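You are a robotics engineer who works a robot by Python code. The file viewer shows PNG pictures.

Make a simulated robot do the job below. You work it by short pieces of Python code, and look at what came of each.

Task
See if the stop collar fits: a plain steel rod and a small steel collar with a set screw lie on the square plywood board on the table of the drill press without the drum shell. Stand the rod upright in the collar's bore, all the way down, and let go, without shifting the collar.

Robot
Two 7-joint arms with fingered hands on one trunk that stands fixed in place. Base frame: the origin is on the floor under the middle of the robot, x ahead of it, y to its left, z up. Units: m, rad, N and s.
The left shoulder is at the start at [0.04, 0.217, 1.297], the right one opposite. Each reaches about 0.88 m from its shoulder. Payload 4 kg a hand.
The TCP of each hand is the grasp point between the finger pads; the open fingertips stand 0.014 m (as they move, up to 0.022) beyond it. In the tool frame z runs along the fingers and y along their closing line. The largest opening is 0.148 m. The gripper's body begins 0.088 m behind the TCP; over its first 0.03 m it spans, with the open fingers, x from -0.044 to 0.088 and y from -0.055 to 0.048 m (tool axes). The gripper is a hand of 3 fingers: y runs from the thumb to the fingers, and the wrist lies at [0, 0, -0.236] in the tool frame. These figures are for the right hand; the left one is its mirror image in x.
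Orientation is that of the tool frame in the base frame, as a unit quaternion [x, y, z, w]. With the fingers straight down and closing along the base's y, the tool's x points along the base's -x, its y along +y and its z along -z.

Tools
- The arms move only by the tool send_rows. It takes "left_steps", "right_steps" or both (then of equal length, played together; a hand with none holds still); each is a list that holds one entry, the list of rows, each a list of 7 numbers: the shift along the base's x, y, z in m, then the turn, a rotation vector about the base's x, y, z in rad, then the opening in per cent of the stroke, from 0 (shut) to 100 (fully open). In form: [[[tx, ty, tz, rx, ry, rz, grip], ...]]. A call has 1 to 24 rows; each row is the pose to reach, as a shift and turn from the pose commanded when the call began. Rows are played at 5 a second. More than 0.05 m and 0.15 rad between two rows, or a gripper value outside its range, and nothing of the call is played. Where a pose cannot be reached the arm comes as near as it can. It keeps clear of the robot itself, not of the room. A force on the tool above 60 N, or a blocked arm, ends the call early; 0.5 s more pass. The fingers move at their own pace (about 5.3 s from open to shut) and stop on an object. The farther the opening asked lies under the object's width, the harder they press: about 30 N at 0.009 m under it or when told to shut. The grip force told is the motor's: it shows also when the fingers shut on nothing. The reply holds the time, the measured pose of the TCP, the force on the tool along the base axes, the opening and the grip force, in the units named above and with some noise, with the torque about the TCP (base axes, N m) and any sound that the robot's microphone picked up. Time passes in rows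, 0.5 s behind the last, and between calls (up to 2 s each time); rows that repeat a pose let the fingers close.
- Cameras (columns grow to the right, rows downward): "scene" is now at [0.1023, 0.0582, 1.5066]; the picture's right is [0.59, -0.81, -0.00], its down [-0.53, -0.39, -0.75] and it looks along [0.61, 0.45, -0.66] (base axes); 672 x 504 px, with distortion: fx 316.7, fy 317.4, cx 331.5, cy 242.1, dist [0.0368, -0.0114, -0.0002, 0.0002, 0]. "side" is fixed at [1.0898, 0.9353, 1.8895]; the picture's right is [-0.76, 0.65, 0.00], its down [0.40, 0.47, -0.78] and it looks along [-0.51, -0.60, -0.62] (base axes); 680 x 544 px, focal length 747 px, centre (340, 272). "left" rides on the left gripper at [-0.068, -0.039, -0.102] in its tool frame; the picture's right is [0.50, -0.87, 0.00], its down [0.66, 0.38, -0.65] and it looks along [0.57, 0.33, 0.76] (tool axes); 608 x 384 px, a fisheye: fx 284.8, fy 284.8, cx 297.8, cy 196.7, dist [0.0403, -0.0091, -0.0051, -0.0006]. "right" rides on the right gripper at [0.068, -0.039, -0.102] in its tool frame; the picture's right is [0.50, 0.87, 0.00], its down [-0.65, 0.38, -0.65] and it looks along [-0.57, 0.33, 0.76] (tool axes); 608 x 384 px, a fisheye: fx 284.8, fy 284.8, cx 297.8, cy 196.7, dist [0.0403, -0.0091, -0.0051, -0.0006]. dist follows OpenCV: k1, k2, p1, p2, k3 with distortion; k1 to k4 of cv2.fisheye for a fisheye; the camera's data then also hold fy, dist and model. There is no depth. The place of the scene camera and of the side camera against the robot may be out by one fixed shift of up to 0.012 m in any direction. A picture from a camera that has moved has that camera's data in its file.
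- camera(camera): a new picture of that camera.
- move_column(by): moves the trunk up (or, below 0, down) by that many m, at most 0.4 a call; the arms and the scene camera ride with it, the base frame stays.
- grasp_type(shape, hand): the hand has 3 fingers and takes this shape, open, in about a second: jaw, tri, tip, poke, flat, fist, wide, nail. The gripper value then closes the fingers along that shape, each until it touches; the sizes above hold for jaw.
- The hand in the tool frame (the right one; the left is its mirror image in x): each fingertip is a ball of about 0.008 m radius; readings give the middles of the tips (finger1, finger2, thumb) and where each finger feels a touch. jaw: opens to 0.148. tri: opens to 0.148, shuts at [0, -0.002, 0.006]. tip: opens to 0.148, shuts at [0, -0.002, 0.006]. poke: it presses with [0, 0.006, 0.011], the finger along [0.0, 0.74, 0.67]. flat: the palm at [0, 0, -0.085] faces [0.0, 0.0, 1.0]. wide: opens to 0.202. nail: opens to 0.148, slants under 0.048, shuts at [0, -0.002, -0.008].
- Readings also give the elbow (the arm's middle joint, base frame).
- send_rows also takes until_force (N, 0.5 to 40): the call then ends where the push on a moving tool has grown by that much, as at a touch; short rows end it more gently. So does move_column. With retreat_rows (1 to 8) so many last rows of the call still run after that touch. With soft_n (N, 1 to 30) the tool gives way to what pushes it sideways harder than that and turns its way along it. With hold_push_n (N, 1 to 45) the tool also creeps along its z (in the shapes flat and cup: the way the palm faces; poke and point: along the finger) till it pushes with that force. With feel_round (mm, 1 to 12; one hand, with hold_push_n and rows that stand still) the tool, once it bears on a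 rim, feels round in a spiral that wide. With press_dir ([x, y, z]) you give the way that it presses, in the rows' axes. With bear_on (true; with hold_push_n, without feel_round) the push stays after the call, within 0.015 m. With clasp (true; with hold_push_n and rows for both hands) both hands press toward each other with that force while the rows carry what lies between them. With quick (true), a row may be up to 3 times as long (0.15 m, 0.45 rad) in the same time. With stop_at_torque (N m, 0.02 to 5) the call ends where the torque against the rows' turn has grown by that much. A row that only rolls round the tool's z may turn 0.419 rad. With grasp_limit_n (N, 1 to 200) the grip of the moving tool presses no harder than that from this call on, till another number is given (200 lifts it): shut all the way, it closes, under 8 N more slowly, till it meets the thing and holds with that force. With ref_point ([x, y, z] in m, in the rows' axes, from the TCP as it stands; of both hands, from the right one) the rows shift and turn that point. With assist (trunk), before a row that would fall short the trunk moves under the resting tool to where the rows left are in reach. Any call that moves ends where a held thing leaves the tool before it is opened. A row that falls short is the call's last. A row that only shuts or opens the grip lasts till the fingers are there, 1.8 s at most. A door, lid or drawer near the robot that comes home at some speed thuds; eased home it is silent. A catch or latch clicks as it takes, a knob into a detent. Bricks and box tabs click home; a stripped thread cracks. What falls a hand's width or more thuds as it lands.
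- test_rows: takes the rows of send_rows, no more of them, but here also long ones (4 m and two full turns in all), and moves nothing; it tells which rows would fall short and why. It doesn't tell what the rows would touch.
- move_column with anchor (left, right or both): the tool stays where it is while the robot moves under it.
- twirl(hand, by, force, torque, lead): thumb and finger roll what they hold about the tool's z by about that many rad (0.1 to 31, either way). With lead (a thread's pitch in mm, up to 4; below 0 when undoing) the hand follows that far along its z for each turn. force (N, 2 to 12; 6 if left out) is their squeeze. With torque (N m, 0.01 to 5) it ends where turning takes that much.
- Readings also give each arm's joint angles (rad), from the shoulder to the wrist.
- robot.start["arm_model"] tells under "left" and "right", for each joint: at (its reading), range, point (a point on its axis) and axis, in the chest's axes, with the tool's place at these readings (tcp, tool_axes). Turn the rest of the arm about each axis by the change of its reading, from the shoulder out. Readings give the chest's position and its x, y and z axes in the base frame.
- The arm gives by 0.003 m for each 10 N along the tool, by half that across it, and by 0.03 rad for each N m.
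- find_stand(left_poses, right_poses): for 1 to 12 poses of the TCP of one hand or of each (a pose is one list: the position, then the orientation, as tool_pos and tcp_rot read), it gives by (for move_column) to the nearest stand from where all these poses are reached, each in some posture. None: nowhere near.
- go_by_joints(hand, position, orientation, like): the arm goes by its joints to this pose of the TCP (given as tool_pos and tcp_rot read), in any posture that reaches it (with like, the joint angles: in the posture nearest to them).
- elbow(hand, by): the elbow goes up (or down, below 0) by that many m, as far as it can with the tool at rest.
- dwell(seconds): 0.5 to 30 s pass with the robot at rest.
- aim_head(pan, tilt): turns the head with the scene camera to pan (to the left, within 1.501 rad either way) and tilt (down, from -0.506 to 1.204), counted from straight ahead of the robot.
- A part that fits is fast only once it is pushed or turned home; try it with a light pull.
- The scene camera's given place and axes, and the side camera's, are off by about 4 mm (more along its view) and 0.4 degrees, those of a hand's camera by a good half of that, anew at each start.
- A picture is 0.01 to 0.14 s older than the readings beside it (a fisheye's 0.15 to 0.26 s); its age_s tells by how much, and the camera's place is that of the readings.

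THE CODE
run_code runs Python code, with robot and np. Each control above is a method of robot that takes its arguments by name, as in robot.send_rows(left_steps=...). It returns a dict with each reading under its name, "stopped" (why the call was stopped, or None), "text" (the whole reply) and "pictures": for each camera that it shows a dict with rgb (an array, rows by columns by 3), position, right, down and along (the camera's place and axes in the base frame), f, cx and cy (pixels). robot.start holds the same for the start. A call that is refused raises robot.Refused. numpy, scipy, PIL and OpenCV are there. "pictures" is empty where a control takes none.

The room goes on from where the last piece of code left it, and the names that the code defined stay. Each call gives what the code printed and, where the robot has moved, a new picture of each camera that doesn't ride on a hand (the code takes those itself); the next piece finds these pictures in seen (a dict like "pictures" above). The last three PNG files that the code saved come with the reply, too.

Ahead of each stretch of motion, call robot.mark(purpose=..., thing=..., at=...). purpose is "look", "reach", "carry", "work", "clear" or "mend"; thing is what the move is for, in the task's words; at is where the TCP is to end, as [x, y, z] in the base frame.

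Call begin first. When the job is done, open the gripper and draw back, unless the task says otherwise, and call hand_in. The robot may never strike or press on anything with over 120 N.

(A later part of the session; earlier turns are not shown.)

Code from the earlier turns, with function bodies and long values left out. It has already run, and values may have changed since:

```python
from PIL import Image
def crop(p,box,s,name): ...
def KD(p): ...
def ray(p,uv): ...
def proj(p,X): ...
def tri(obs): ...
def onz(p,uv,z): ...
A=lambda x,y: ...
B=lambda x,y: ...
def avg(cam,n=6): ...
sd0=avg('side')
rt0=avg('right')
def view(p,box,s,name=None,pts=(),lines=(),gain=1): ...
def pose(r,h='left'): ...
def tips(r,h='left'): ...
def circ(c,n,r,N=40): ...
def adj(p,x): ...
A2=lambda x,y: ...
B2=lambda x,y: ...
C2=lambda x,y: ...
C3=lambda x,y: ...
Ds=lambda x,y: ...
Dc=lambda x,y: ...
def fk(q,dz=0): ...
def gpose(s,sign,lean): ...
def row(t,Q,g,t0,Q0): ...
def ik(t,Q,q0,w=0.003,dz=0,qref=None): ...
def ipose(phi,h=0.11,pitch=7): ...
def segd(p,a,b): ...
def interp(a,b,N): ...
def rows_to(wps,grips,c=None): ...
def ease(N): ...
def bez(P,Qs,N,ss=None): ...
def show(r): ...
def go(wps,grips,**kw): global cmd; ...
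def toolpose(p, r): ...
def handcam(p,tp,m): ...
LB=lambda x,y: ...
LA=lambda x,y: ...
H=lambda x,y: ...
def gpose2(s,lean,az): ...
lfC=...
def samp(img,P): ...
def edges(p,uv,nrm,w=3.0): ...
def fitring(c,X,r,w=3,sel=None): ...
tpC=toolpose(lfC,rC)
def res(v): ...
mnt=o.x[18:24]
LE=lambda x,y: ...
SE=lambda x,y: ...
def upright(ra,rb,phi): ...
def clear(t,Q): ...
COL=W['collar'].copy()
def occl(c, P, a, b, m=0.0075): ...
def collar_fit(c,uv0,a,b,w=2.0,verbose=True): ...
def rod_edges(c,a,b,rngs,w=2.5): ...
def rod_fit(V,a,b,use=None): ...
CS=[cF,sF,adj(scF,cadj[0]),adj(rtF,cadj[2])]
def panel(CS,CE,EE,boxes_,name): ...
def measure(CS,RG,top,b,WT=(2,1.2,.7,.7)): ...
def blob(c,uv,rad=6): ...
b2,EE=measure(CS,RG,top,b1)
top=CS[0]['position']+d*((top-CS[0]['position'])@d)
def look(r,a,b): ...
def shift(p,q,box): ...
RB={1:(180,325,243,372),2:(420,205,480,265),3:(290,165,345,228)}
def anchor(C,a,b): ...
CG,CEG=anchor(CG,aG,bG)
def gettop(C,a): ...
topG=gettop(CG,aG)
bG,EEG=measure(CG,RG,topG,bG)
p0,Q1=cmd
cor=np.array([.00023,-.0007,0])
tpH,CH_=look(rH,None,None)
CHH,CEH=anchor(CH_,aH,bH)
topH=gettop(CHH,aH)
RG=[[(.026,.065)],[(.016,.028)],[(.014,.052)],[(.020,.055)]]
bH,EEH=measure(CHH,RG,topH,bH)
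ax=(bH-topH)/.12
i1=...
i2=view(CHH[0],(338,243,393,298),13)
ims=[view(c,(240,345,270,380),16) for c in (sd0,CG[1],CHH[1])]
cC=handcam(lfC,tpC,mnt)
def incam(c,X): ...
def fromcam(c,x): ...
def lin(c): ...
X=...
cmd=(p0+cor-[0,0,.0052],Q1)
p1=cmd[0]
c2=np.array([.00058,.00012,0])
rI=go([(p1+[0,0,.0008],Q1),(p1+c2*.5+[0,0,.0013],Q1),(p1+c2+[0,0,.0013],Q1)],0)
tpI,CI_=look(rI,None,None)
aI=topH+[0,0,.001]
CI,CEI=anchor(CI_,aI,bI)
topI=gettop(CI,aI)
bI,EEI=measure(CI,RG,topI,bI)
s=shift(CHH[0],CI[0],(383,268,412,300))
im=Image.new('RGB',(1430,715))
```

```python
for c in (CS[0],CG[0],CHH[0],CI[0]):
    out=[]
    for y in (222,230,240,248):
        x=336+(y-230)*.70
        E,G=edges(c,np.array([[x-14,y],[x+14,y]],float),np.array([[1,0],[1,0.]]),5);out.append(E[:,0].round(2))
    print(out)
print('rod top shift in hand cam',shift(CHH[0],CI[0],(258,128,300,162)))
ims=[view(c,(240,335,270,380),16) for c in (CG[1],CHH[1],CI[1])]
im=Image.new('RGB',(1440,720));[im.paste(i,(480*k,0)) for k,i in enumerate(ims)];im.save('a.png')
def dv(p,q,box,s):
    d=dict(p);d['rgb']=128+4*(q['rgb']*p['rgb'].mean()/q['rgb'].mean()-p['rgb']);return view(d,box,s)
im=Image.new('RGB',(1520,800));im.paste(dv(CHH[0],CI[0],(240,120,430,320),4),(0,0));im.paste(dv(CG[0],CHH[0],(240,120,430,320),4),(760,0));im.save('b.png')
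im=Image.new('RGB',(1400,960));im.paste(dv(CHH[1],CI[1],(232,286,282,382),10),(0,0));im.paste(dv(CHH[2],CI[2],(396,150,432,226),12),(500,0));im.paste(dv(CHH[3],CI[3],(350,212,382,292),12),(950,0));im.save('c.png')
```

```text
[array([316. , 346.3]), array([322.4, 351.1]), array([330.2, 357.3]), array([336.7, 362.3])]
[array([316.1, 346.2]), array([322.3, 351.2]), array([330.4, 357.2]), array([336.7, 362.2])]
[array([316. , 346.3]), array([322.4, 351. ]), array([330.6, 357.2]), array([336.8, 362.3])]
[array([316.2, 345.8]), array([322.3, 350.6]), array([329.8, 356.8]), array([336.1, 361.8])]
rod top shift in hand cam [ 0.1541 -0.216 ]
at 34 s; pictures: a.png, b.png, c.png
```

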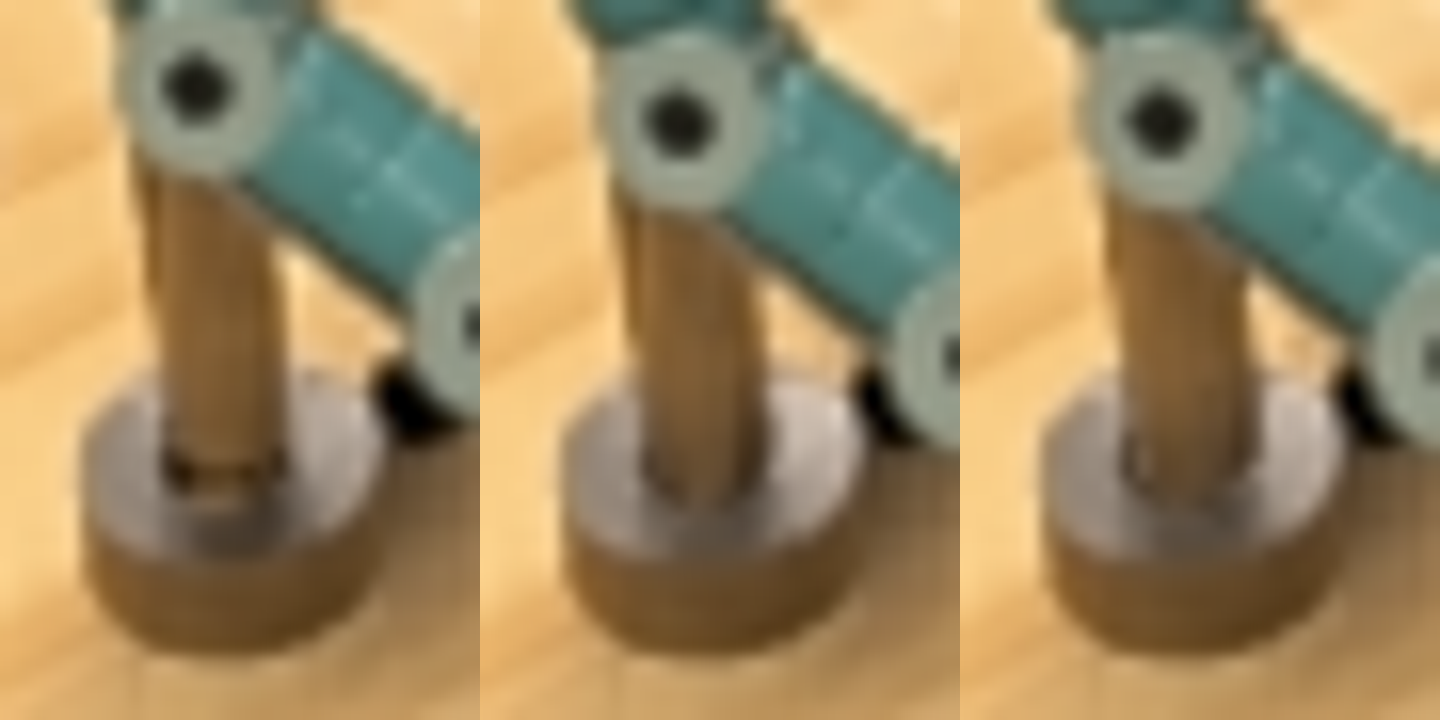

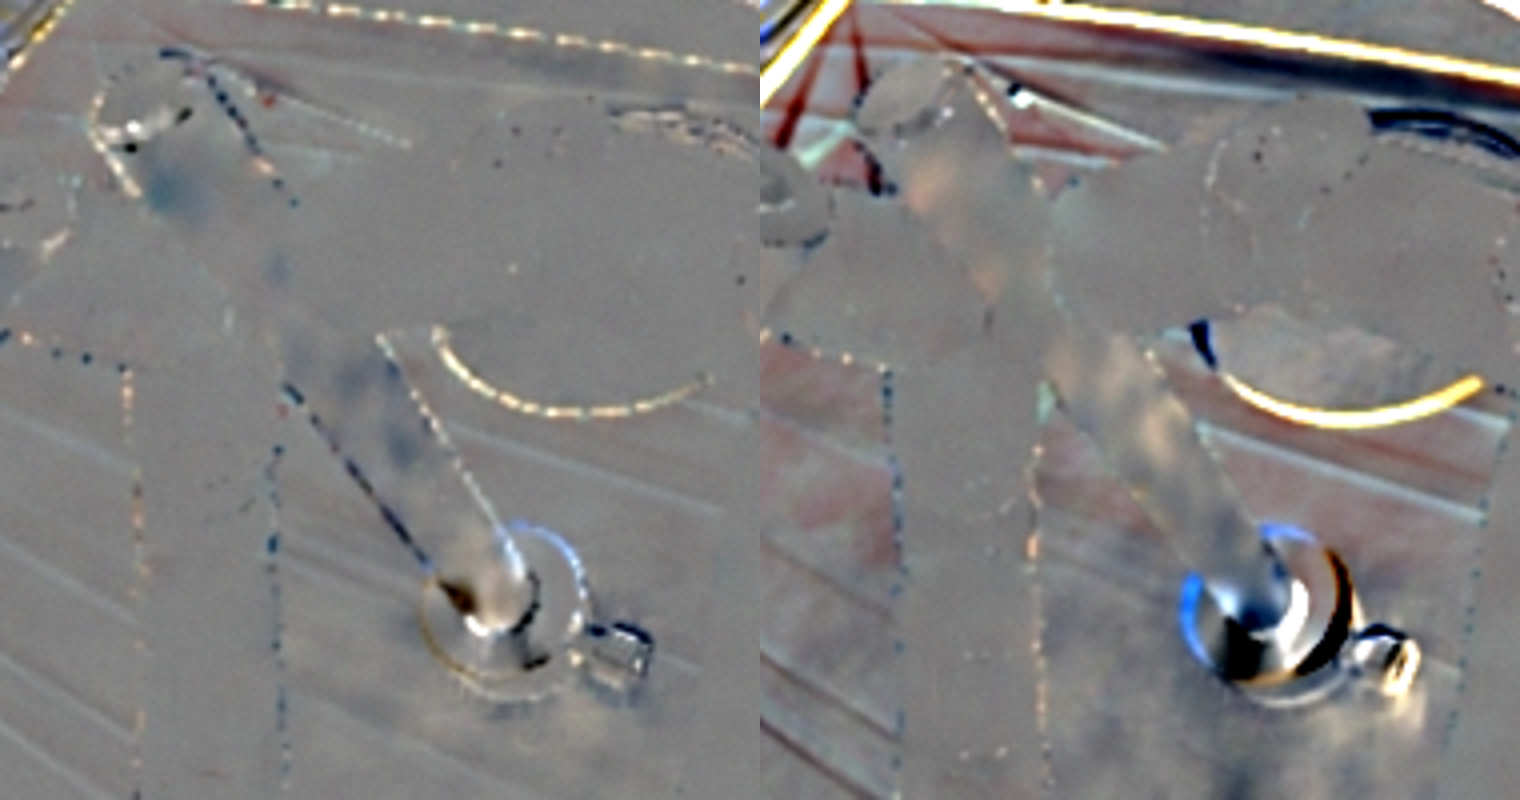

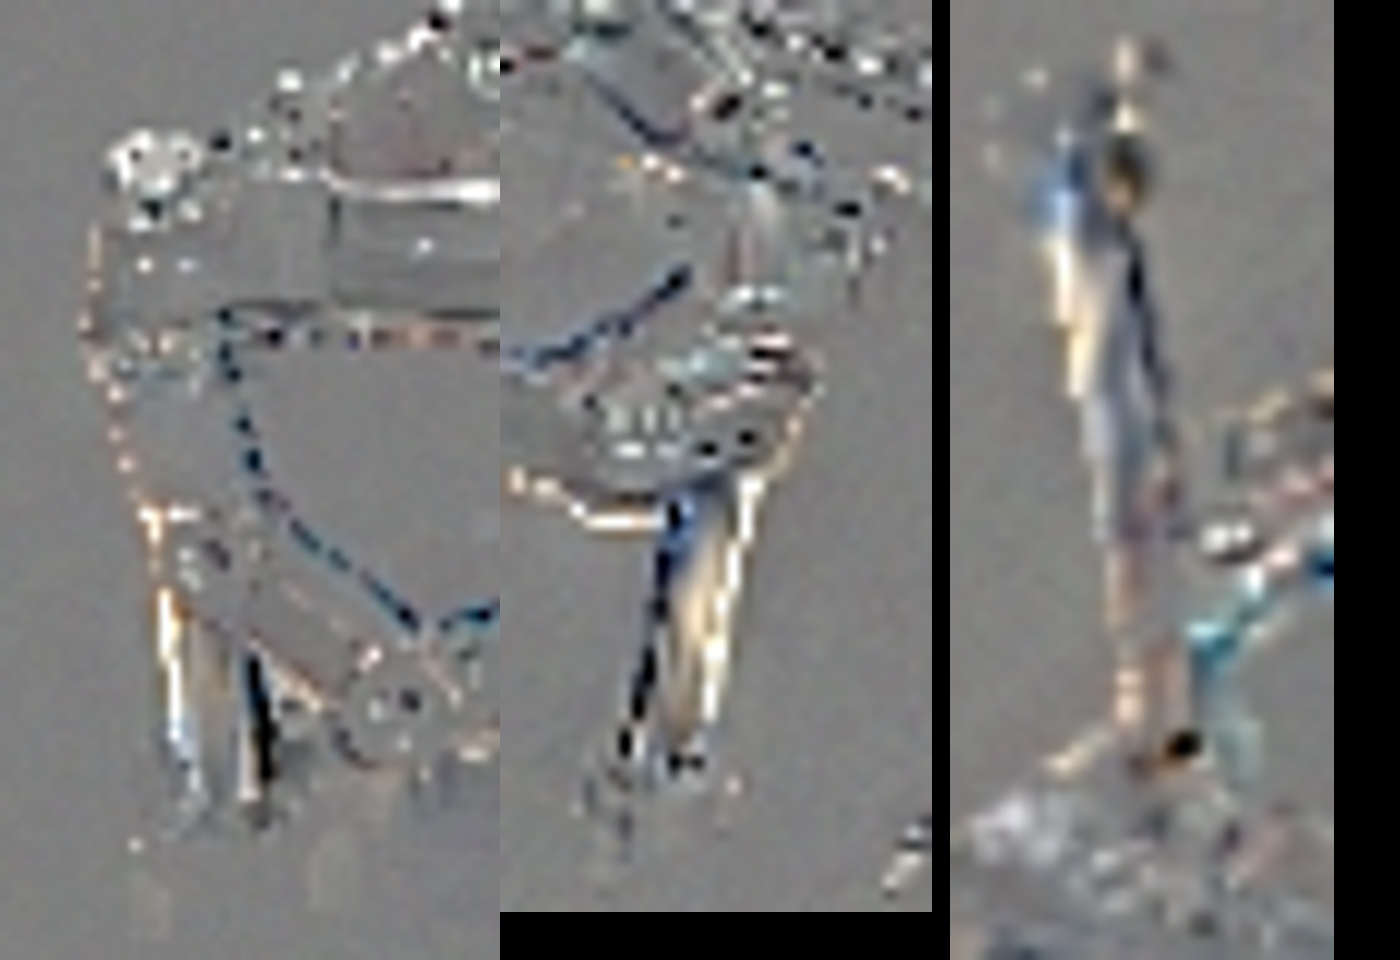

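```python
p1=cmd[0];c3=np.array([.00062,-.0008,0])
rJ=go([(p1+c3*.5,Q1),(p1+c3,Q1)],0)
def check(r,prev,tprev,name='a.png'):
    tp,C_=look(r,None,None);print('tcp',tp[0])
    b=np.r_[COL[:2],tprev[2]-.12]
    C,CE=anchor(C_,tprev,b);t=gettop(C,tprev);b[2]=t[2]-.12
    b,EE=measure(C,RG,t,b)
    s=shift(prev[0],C[0],(383,268,412,300));print('screw shift px',s,'-> hand moved',(onz(prev[0],(395,284),1.076)-onz(prev[0],np.array([395,284])+s,1.076))*1e3)
    print('side: finger shift',shift(prev[1],C[1],(246,328,260,343)),'rod top in hand',shift(prev[0],C[0],(258,128,300,162)))
    im=Image.new('RGB',(1500,720));im.paste(view(C[0],(338,243,393,298),13),(0,0));im.paste(view(C[1],(240,335,270,380),16),(715,0));im.paste(view(C[2],(400,182,420,227),16),(1195,0));im.save(name)
    return tp,C,t,b
tpJ,CJ,topJ,bJ=check(rJ,CI,topI)
```

```text
time_s: 34.3
left_tool_pos: [0.6897, 0.2589, 1.1753]
left_tcp_rot: [0.304, 0.689, -0.291, 0.59]
left_contact_force: [0.5, 0.3, -0.6]
left_moment: [-0.01, -0.03, -0.01]
left_finger_gap: 0.008
left_gripper_force: 24.1
left_shape: nail
left_fingertips: [[-0.0061, 0.0039, -0.009], [0.0056, 0.0056, -0.0096], [-0.0006, -0.0166, -0.0091]]
left_touch: [[-0.002, 0.0041, -0.0058], -, [-0.0004, -0.0117, -0.007]]
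left_joint angles: [0.876, 0.784, -0.548, 1.321, 2.269, -0.932, 0.859]
left_elbow: [0.2619, 0.461, 1.1461]
left joints allow a turn about the tool's z of: [4.189, -2.618]
chest position: [0.0062, 0.002, 1.2964]
stopped: None
tcp [0.6897 0.2588 1.1751]
  collar [ 0.0517 -1.0162] [ 6.3    13.9806] [0, 57] 0.091
  shift 1 [-0.0081  0.0171]
  shift 2 [0.0342 0.0024]
  shift 3 [-0.0257 -0.0262]
  lat [0.497  0.8677] off 0.18 r 6.15 sd 0.06 free top -0.17
  lat [ 0.8564 -0.5163] off -0.05 r 6.1 sd 0.65 free top -2.15
  lat [-0.3274  0.9449] off 0.27 r 5.91 sd 0.29 free top 0.31
  lat [-0.7326  0.6807] off -0.41 r 5.85 sd 0.39 free top -2.06
top [  0.8679  -0.4706 121.0533] bottom [0.1268 0.1373] resid [ 0.0037  0.0912 -0.1791  0.4136]
screw shift px [0.8143 1.5493] -> hand moved [ 0.9996 -0.7782  0.    ]
side: finger shift [-0.646  -0.3593] rod top in hand [0.0215 0.0105]
at 34 s; pictures: scene, side, a.png
```

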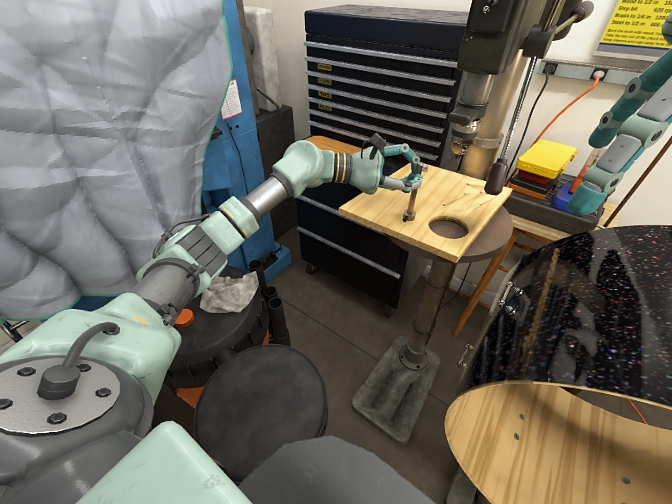

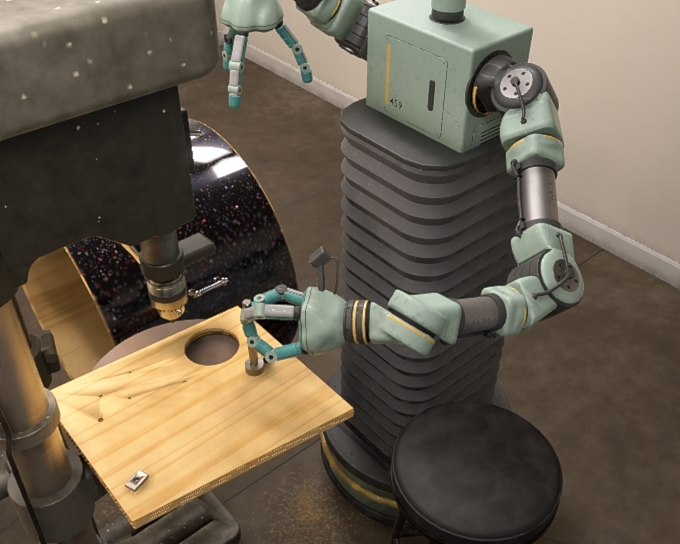

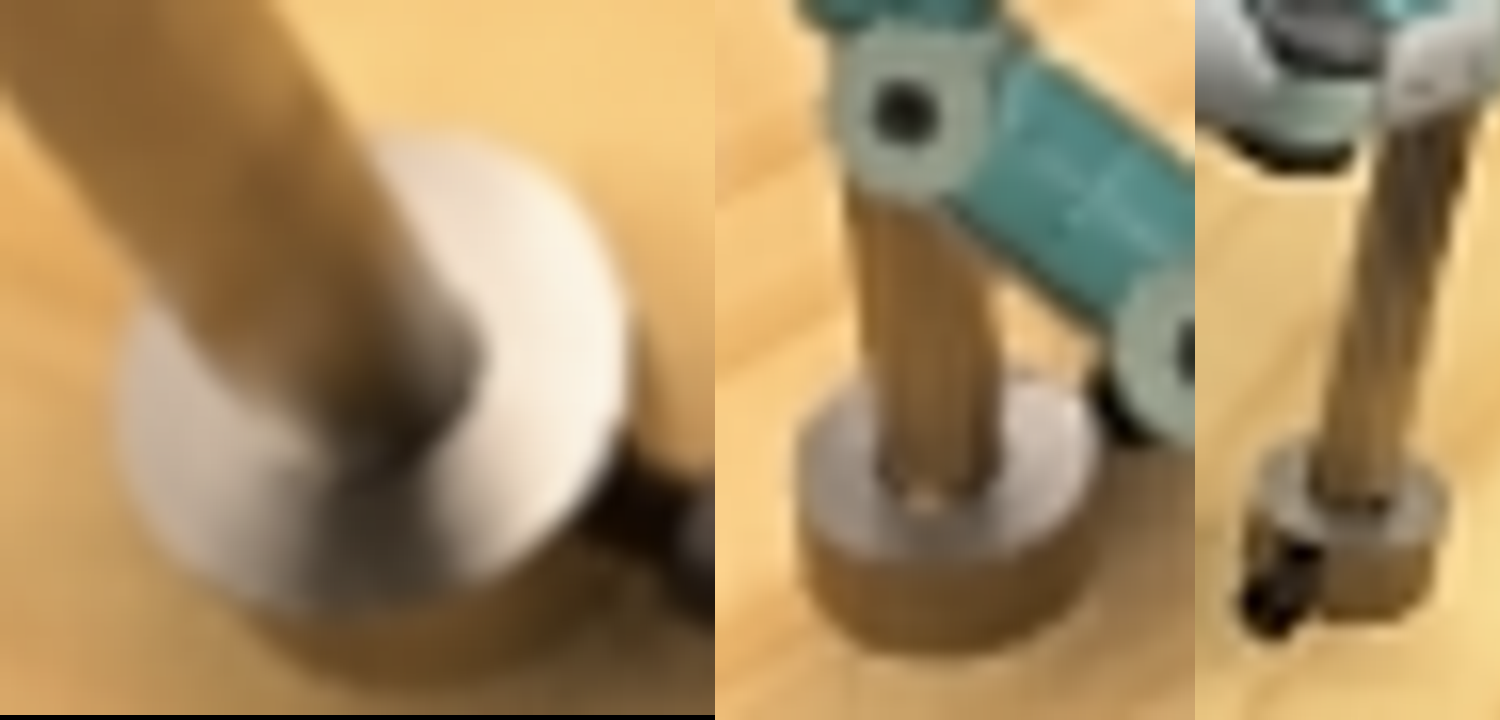

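```python
p2=cmd[0];c4=np.array([-.00012,0,0])
hs=[.0005,.001,.0015,.002,.0025,.003,.0035,.004,.0048,.0058,.007,.0084,.0098,.0112,.0124,.0134,.0142,.015,.0156,.0162,.0168,.0174,.018,.0186]
rK=go([(p2+c4-[0,0,h],Q1) for h in hs],0,until_force=2.5)
tpK,CK,topK,bK=check(rK,CJ,topJ+[0,0,rK['left_tool_pos'][2]-tpJ[0][2]])
```

```text
time_s: 36.1
left_tool_pos: [0.6894, 0.2589, 1.1732]
left_tcp_rot: [0.305, 0.688, -0.292, 0.591]
left_contact_force: [-0.2, -0.9, 0.4]
left_moment: [0.0, 0.0, -0.03]
left_finger_gap: 0.008
left_gripper_force: 23.4
left_shape: nail
left_fingertips: [[-0.0061, 0.0039, -0.009], [0.0056, 0.0056, -0.0096], [-0.0006, -0.0166, -0.0091]]
left_touch: [[-0.002, 0.0042, -0.0069], -, [-0.0001, -0.0117, -0.0072]]
left_joint angles: [0.874, 0.782, -0.546, 1.318, 2.271, -0.934, 0.855]
left_elbow: [0.2661, 0.4642, 1.1434]
left joints allow a turn about the tool's z of: [4.189, -2.618]
chest position: [0.006, 0.002, 1.2964]
stopped in row 6 (left hand): the force on the tool changed by as much as was asked; the commanded pose now lies on the row's line, as far along as the tool got
stopped: stopped in row 6 (left hand): the force on the tool changed by as much as was asked; the commanded pose now lies on the row's line, as far along as the tool got
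tcp [0.6893 0.2588 1.1732]
  collar [-0.994  -0.3342] [ 6.3    13.9424] [0, 57] 0.074
  shift 1 [-0.0307  0.0234]
  shift 2 [ 0.0336 -0.0149]
  shift 3 [-0.0075  0.0277]
  lat [0.4944 0.8692] off -0.06 r 6.08 sd 0.07 free top -0.17
  lat [ 0.8564 -0.5162] off 0.86 r 6.11 sd 0.6 free top -0.39
  lat [-0.3275  0.9449] off -0.37 r 6.07 sd 0.23 free top 0.53
  lat [-0.7326  0.6807] off -1.19 r 5.81 sd 0.32 free top -0.66
top [  1.1979  -1.0214 119.3244] bottom [ 0.7465 -0.4763] resid [ 0.017   0.0249 -0.3199  0.3222]
screw shift px [-0.0809  0.2763] -> hand moved [ 0.036  -0.1974  0.    ]
side: finger shift [-0.3731  0.5058] rod top in hand [-0.0223  0.0754]
at 36 s; pictures: scene, side, a.png
```

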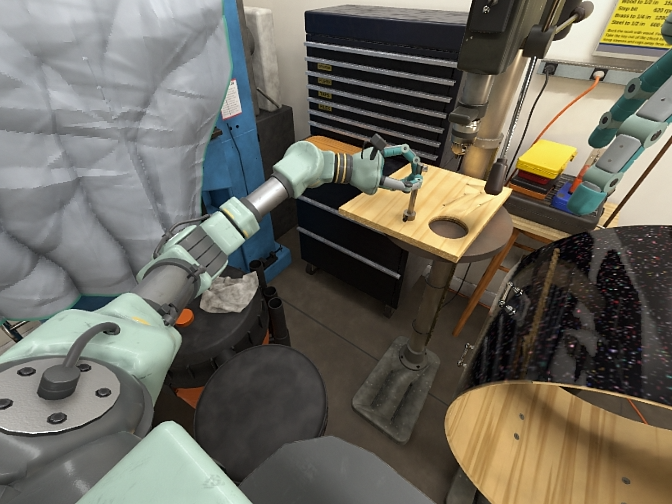

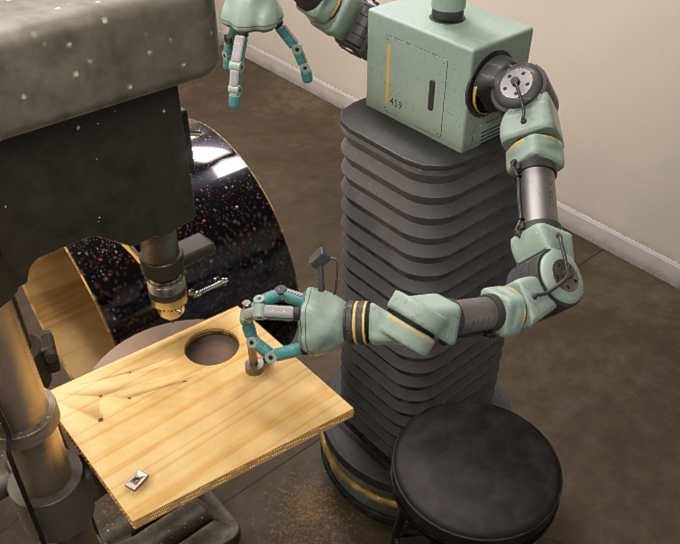

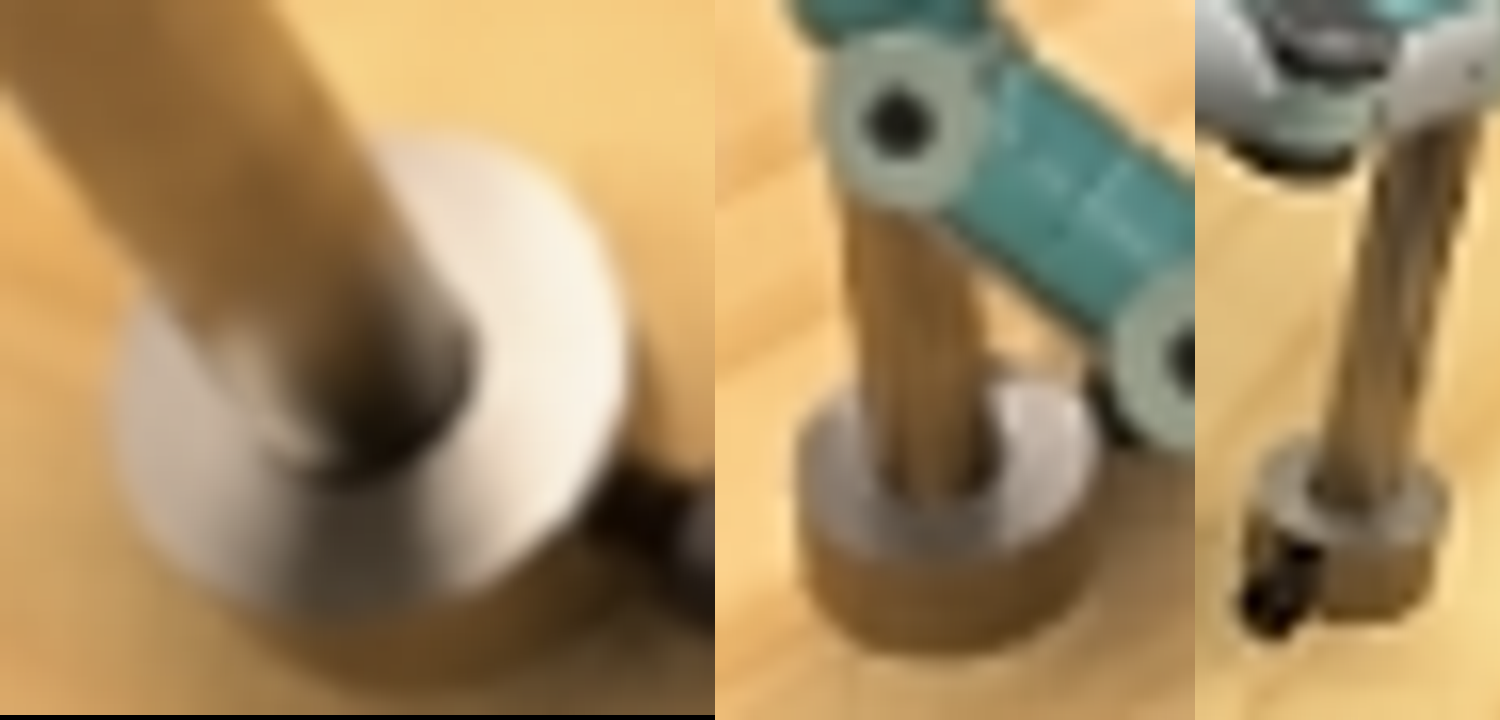

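```python
cmd=(p2+c4-[0,0,.0022],Q1);p3=cmd[0];c5=np.array([-.00085,.00075,-.0004])
rL=go([(p3+c5*s,Q1) for s in (.2,.4,.6,.8,1)],0,until_force=4)
tpL,CL,topL,bL=check(rL,CK,topK)
```

```text
time_s: 37.3
left_tool_pos: [0.6885, 0.2594, 1.1729]
left_tcp_rot: [0.303, 0.688, -0.291, 0.591]
left_contact_force: [0.1, 0.2, 1.0]
left_moment: [-0.02, -0.03, -0.01]
left_finger_gap: 0.008
left_gripper_force: 23.9
left_shape: nail
left_fingertips: [[-0.0061, 0.0039, -0.009], [0.0056, 0.0056, -0.0096], [-0.0006, -0.0166, -0.0091]]
left_touch: [[-0.0025, 0.0037, -0.0058], -, [0.0, -0.0124, -0.0064]]
left_joint angles: [0.871, 0.784, -0.543, 1.319, 2.272, -0.934, 0.853]
left_elbow: [0.2619, 0.4632, 1.1396]
left joints allow a turn about the tool's z of: [4.189, -2.618]
chest position: [0.0058, 0.0019, 1.2964]
stopped: None
tcp [0.6886 0.2594 1.1727]
  collar [-1.7122  0.106 ] [ 6.3    13.8909] [0, 57] 0.069
  shift 1 [-0.0032  0.021 ]
  shift 2 [ 0.0034 -0.0135]
  shift 3 [-0.0071 -0.0075]
  lat [0.4968 0.8679] off -0.04 r 6.04 sd 0.07 free top -0.12
  lat [ 0.8564 -0.5163] off 0.37 r 6.2 sd 0.81 free top -6.88
  lat [-0.3276  0.9448] off -0.25 r 5.95 sd 0.25 free top 1.2
  lat [-0.7326  0.6807] off -1.45 r 5.84 sd 0.38 free top -1.6
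top [  0.579   -0.4042 119.3468] bottom [ 0.4958 -0.3302] resid [-0.0036  0.2262 -0.229   0.8595]
screw shift px [-0.0342 -0.2006] -> hand moved [-0.0843  0.1187  0.    ]
side: finger shift [0.6778 0.2576] rod top in hand [0.0004 0.1811]
at 37 s; pictures: scene, side, a.png
```

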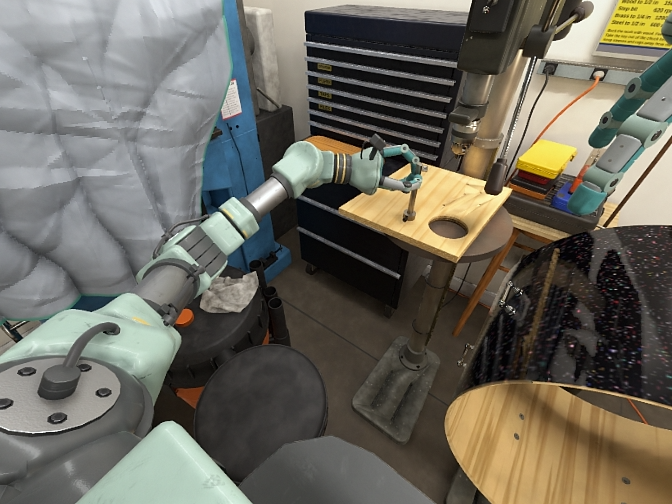

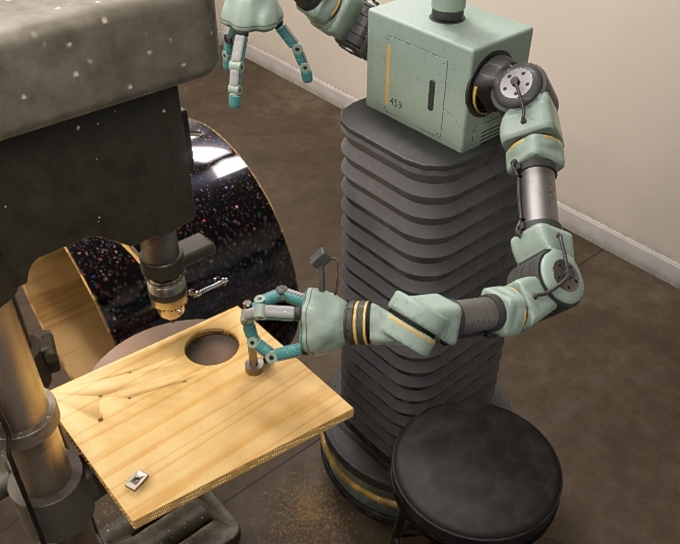

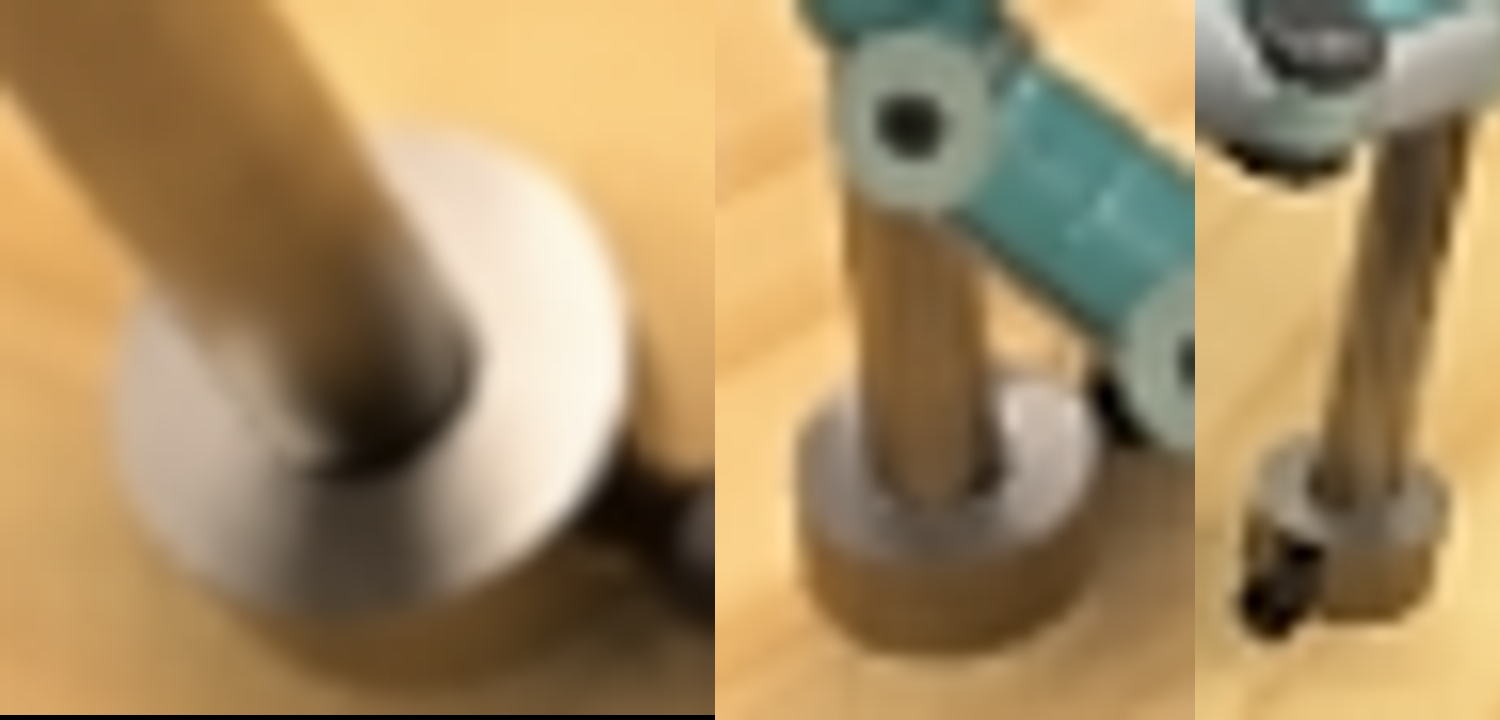

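```python
p3=cmd[0];c5=np.array([-.0006,.00055,0])
rM=go([(p3+c5*s,Q1) for s in (.25,.5,.75,1,1)],0,until_force=4)
tpM,CM,topM,bM=check(rM,CL,topL)
im=Image.new('RGB',(1260,960));im.paste(dv(CK[0],CM[0],(240,120,430,320),4),(0,0));im.paste(dv(CK[1],CM[1],(232,286,282,382),10),(760,0));im.save('b.png')
```

```text
time_s: 38.5
left_tool_pos: [0.6883, 0.2596, 1.1729]
left_tcp_rot: [0.304, 0.688, -0.291, 0.591]
left_contact_force: [-0.7, -0.3, 2.1]
left_moment: [-0.05, 0.0, -0.03]
left_finger_gap: 0.008
left_gripper_force: 24.5
left_shape: nail
left_fingertips: [[-0.0061, 0.0039, -0.009], [0.0056, 0.0056, -0.0096], [-0.0006, -0.0166, -0.0091]]
left_touch: [[-0.0023, 0.0044, -0.006], -, [0.0007, -0.0118, -0.007]]
left_joint angles: [0.873, 0.784, -0.545, 1.319, 2.272, -0.935, 0.855]
left_elbow: [0.2619, 0.4632, 1.1396]
left joints allow a turn about the tool's z of: [4.189, -2.618]
chest position: [0.0058, 0.0019, 1.2964]
stopped: None
tcp [0.6885 0.2596 1.1727]
  collar [-0.9538 -0.3687] [ 6.3    13.9485] [0, 57] 0.088
  shift 1 [-0.0027  0.0201]
  shift 2 [-0.0148 -0.0476]
  shift 3 [-0.024   0.0564]
  lat [0.498  0.8672] off -0.01 r 6.1 sd 0.08 free top -0.08
  lat [ 0.8564 -0.5163] off 0.68 r 6.03 sd 0.71 free top -7.24
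  lat [-0.3276  0.9448] off -0.28 r 6.02 sd 0.29 free top 1.69
  lat [-0.7325  0.6808] off -0.93 r 5.84 sd 0.36 free top -1.57
top [  0.4618  -0.2211 118.7904] bottom [ 0.6053 -0.3493] resid [ 0.0131  0.02   -0.2474  0.2519]
screw shift px [-0.7855 -1.2721] -> hand moved [-0.8945  0.6105  0.    ]
side: finger shift [ 0.2343 -0.2639] rod top in hand [0.1432 0.448 ]
at 38 s; pictures: scene, side, a.png, b.png
```

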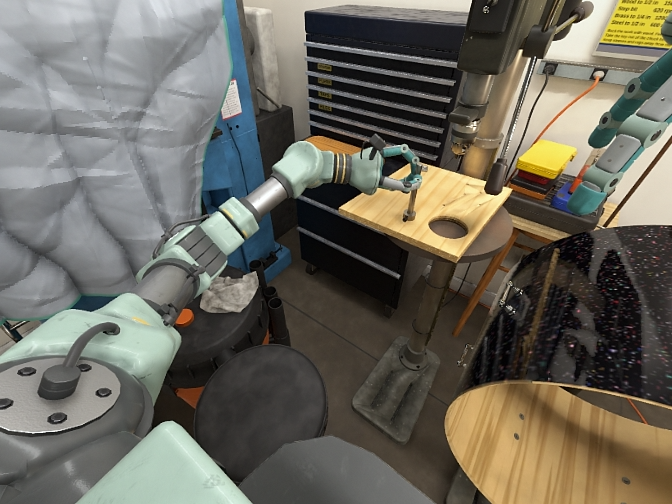

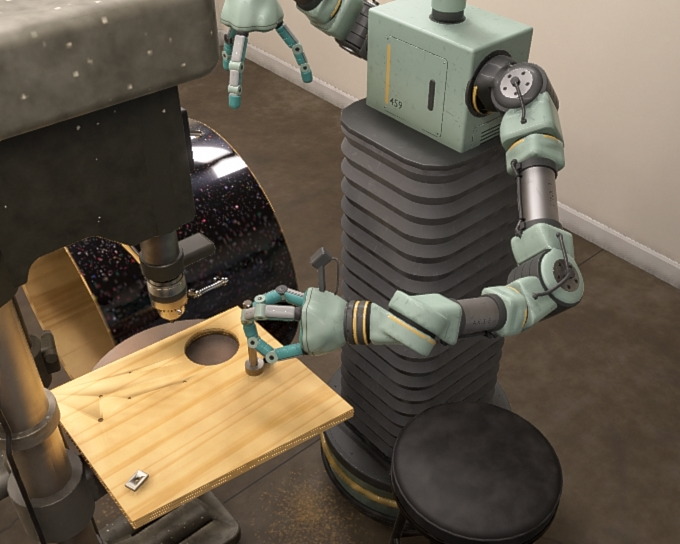

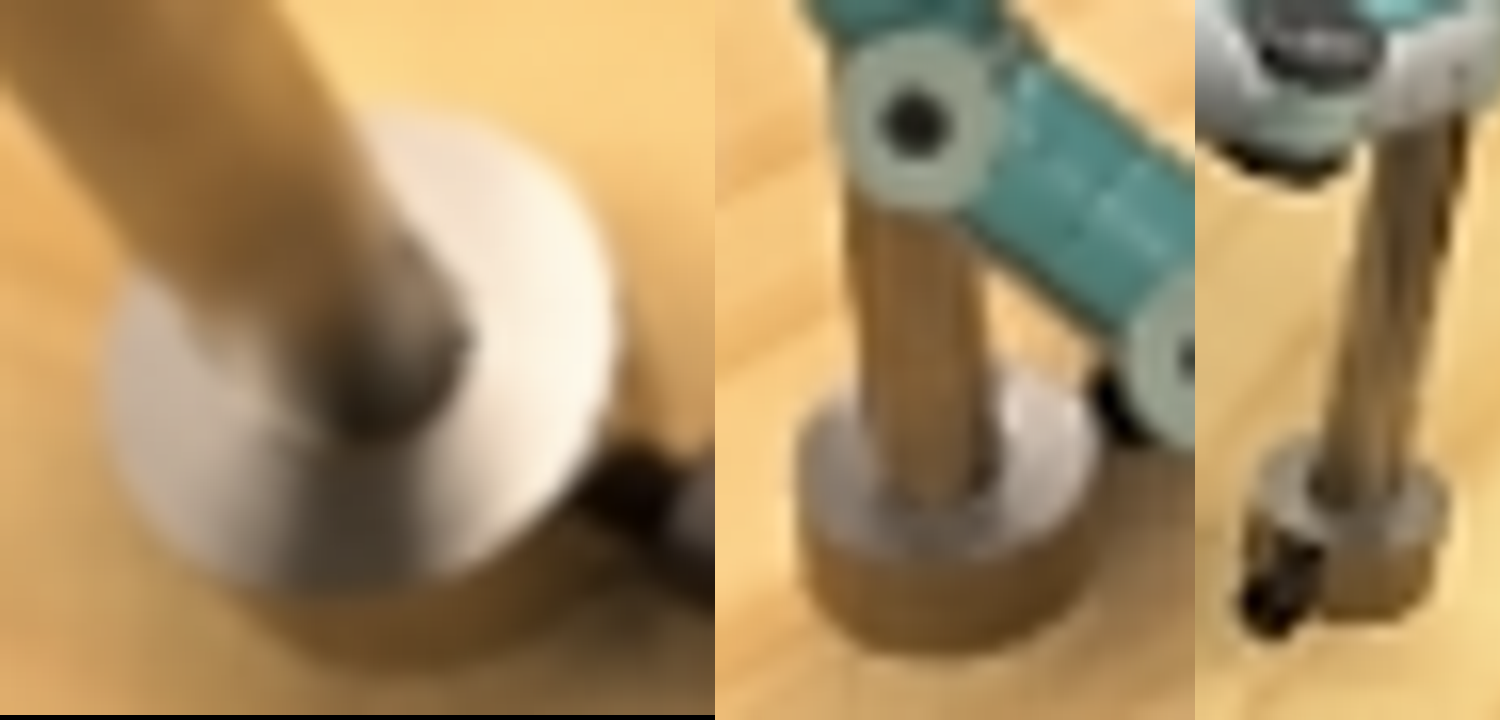

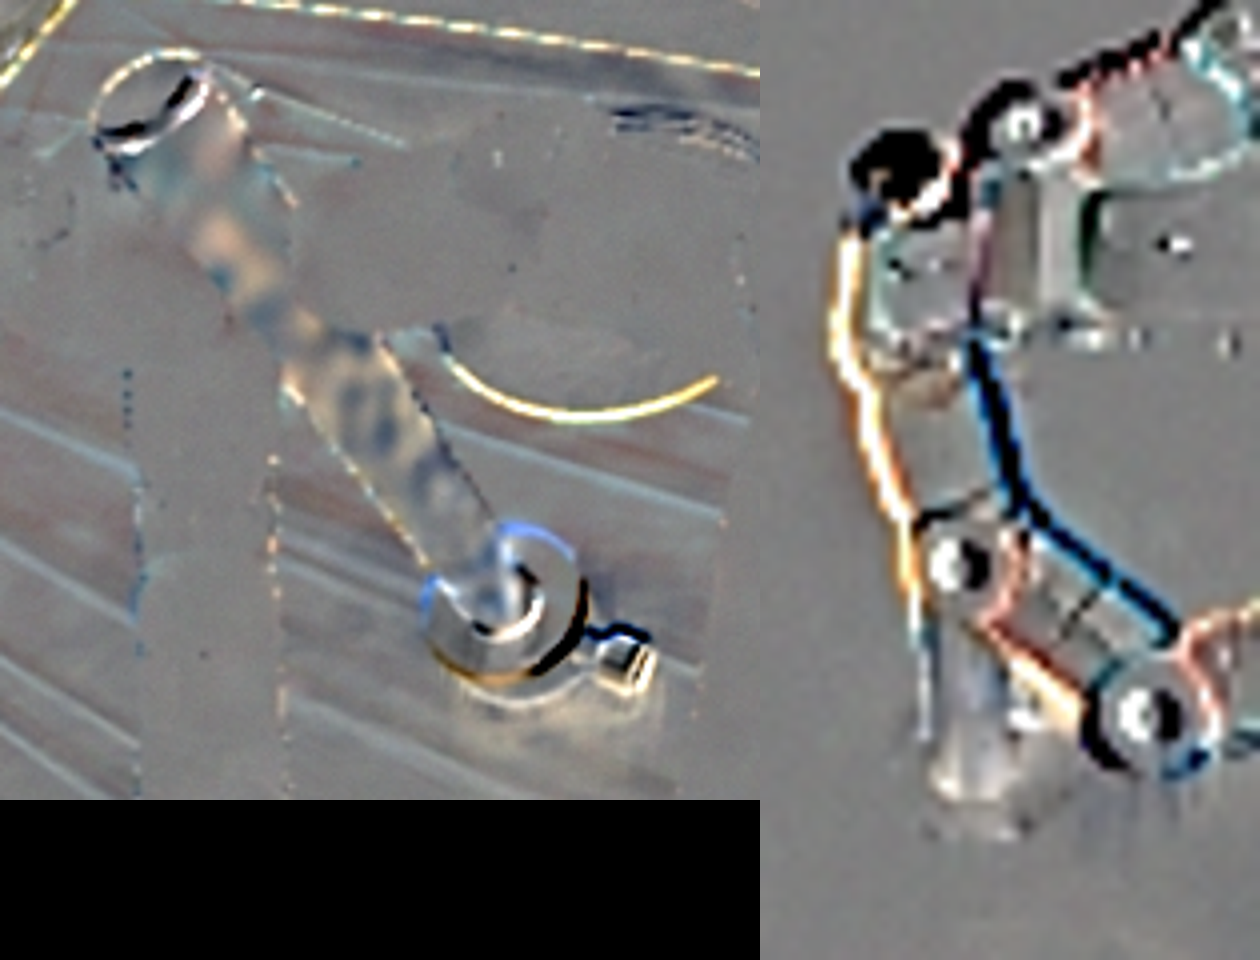

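```python
p3=cmd[0];c5=np.array([0,0,.0005])
rN=go([(p3+c5*s,Q1) for s in (.33,.66,1,1,1,1)],0)
tpN,CN,topN,bN=check(rN,CM,topM)
im=Image.new('RGB',(1260,960));im.paste(dv(CM[0],CN[0],(240,120,430,320),4),(0,0));im.paste(dv(CM[1],CN[1],(232,286,282,382),10),(760,0));im.save('b.png')
```

```text
time_s: 39.7
left_tool_pos: [0.6883, 0.2597, 1.1729]
left_tcp_rot: [0.304, 0.689, -0.291, 0.59]
left_contact_force: [-0.5, -0.1, 0.0]
left_mean force: [0.35, -0.44, 0.14]
left_moment: [-0.03, -0.04, -0.01]
left_finger_gap: 0.008
left_gripper_force: 23.8
left_shape: nail
left_fingertips: [[-0.0061, 0.0039, -0.009], [0.0056, 0.0056, -0.0096], [-0.0006, -0.0166, -0.0091]]
left_touch: [[-0.002, 0.0037, -0.0059], -, [0.0004, -0.0124, -0.007]]
left_joint angles: [0.871, 0.785, -0.545, 1.321, 2.272, -0.934, 0.855]
left_elbow: [0.259, 0.463, 1.1429]
left joints allow a turn about the tool's z of: [4.189, -2.618]
chest position: [0.006, 0.0019, 1.2964]
stopped: None
tcp [0.6884 0.2597 1.1727]
  collar [-1.1835 -0.3877] [ 6.3    13.9397] [0, 57] 0.073
  shift 1 [-0.0045  0.0217]
  shift 2 [ 0.0085 -0.0287]
  shift 3 [-0.0041 -0.0214]
  lat [0.4999 0.8661] off 0.0 r 6.1 sd 0.07 free top -0.02
  lat [ 0.8564 -0.5163] off 0.52 r 6.14 sd 0.68 free top -6.68
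  lat [-0.3275  0.9448] off -0.09 r 6.1 sd 0.23 free top 1.22
  lat [-0.7326  0.6806] off -0.82 r 5.83 sd 0.35 free top -1.48
top [  0.7012  -0.1167 118.7742] bottom [ 0.4749 -0.2538] resid [ 0.0166  0.0212 -0.3091  0.3036]
screw shift px [ 0.1516 -0.2069] -> hand moved [0.0309 0.1687 0.    ]
side: finger shift [-0.0073  0.0284] rod top in hand [-0.1086  0.2018]
at 40 s; pictures: scene, side, a.png, b.png
```

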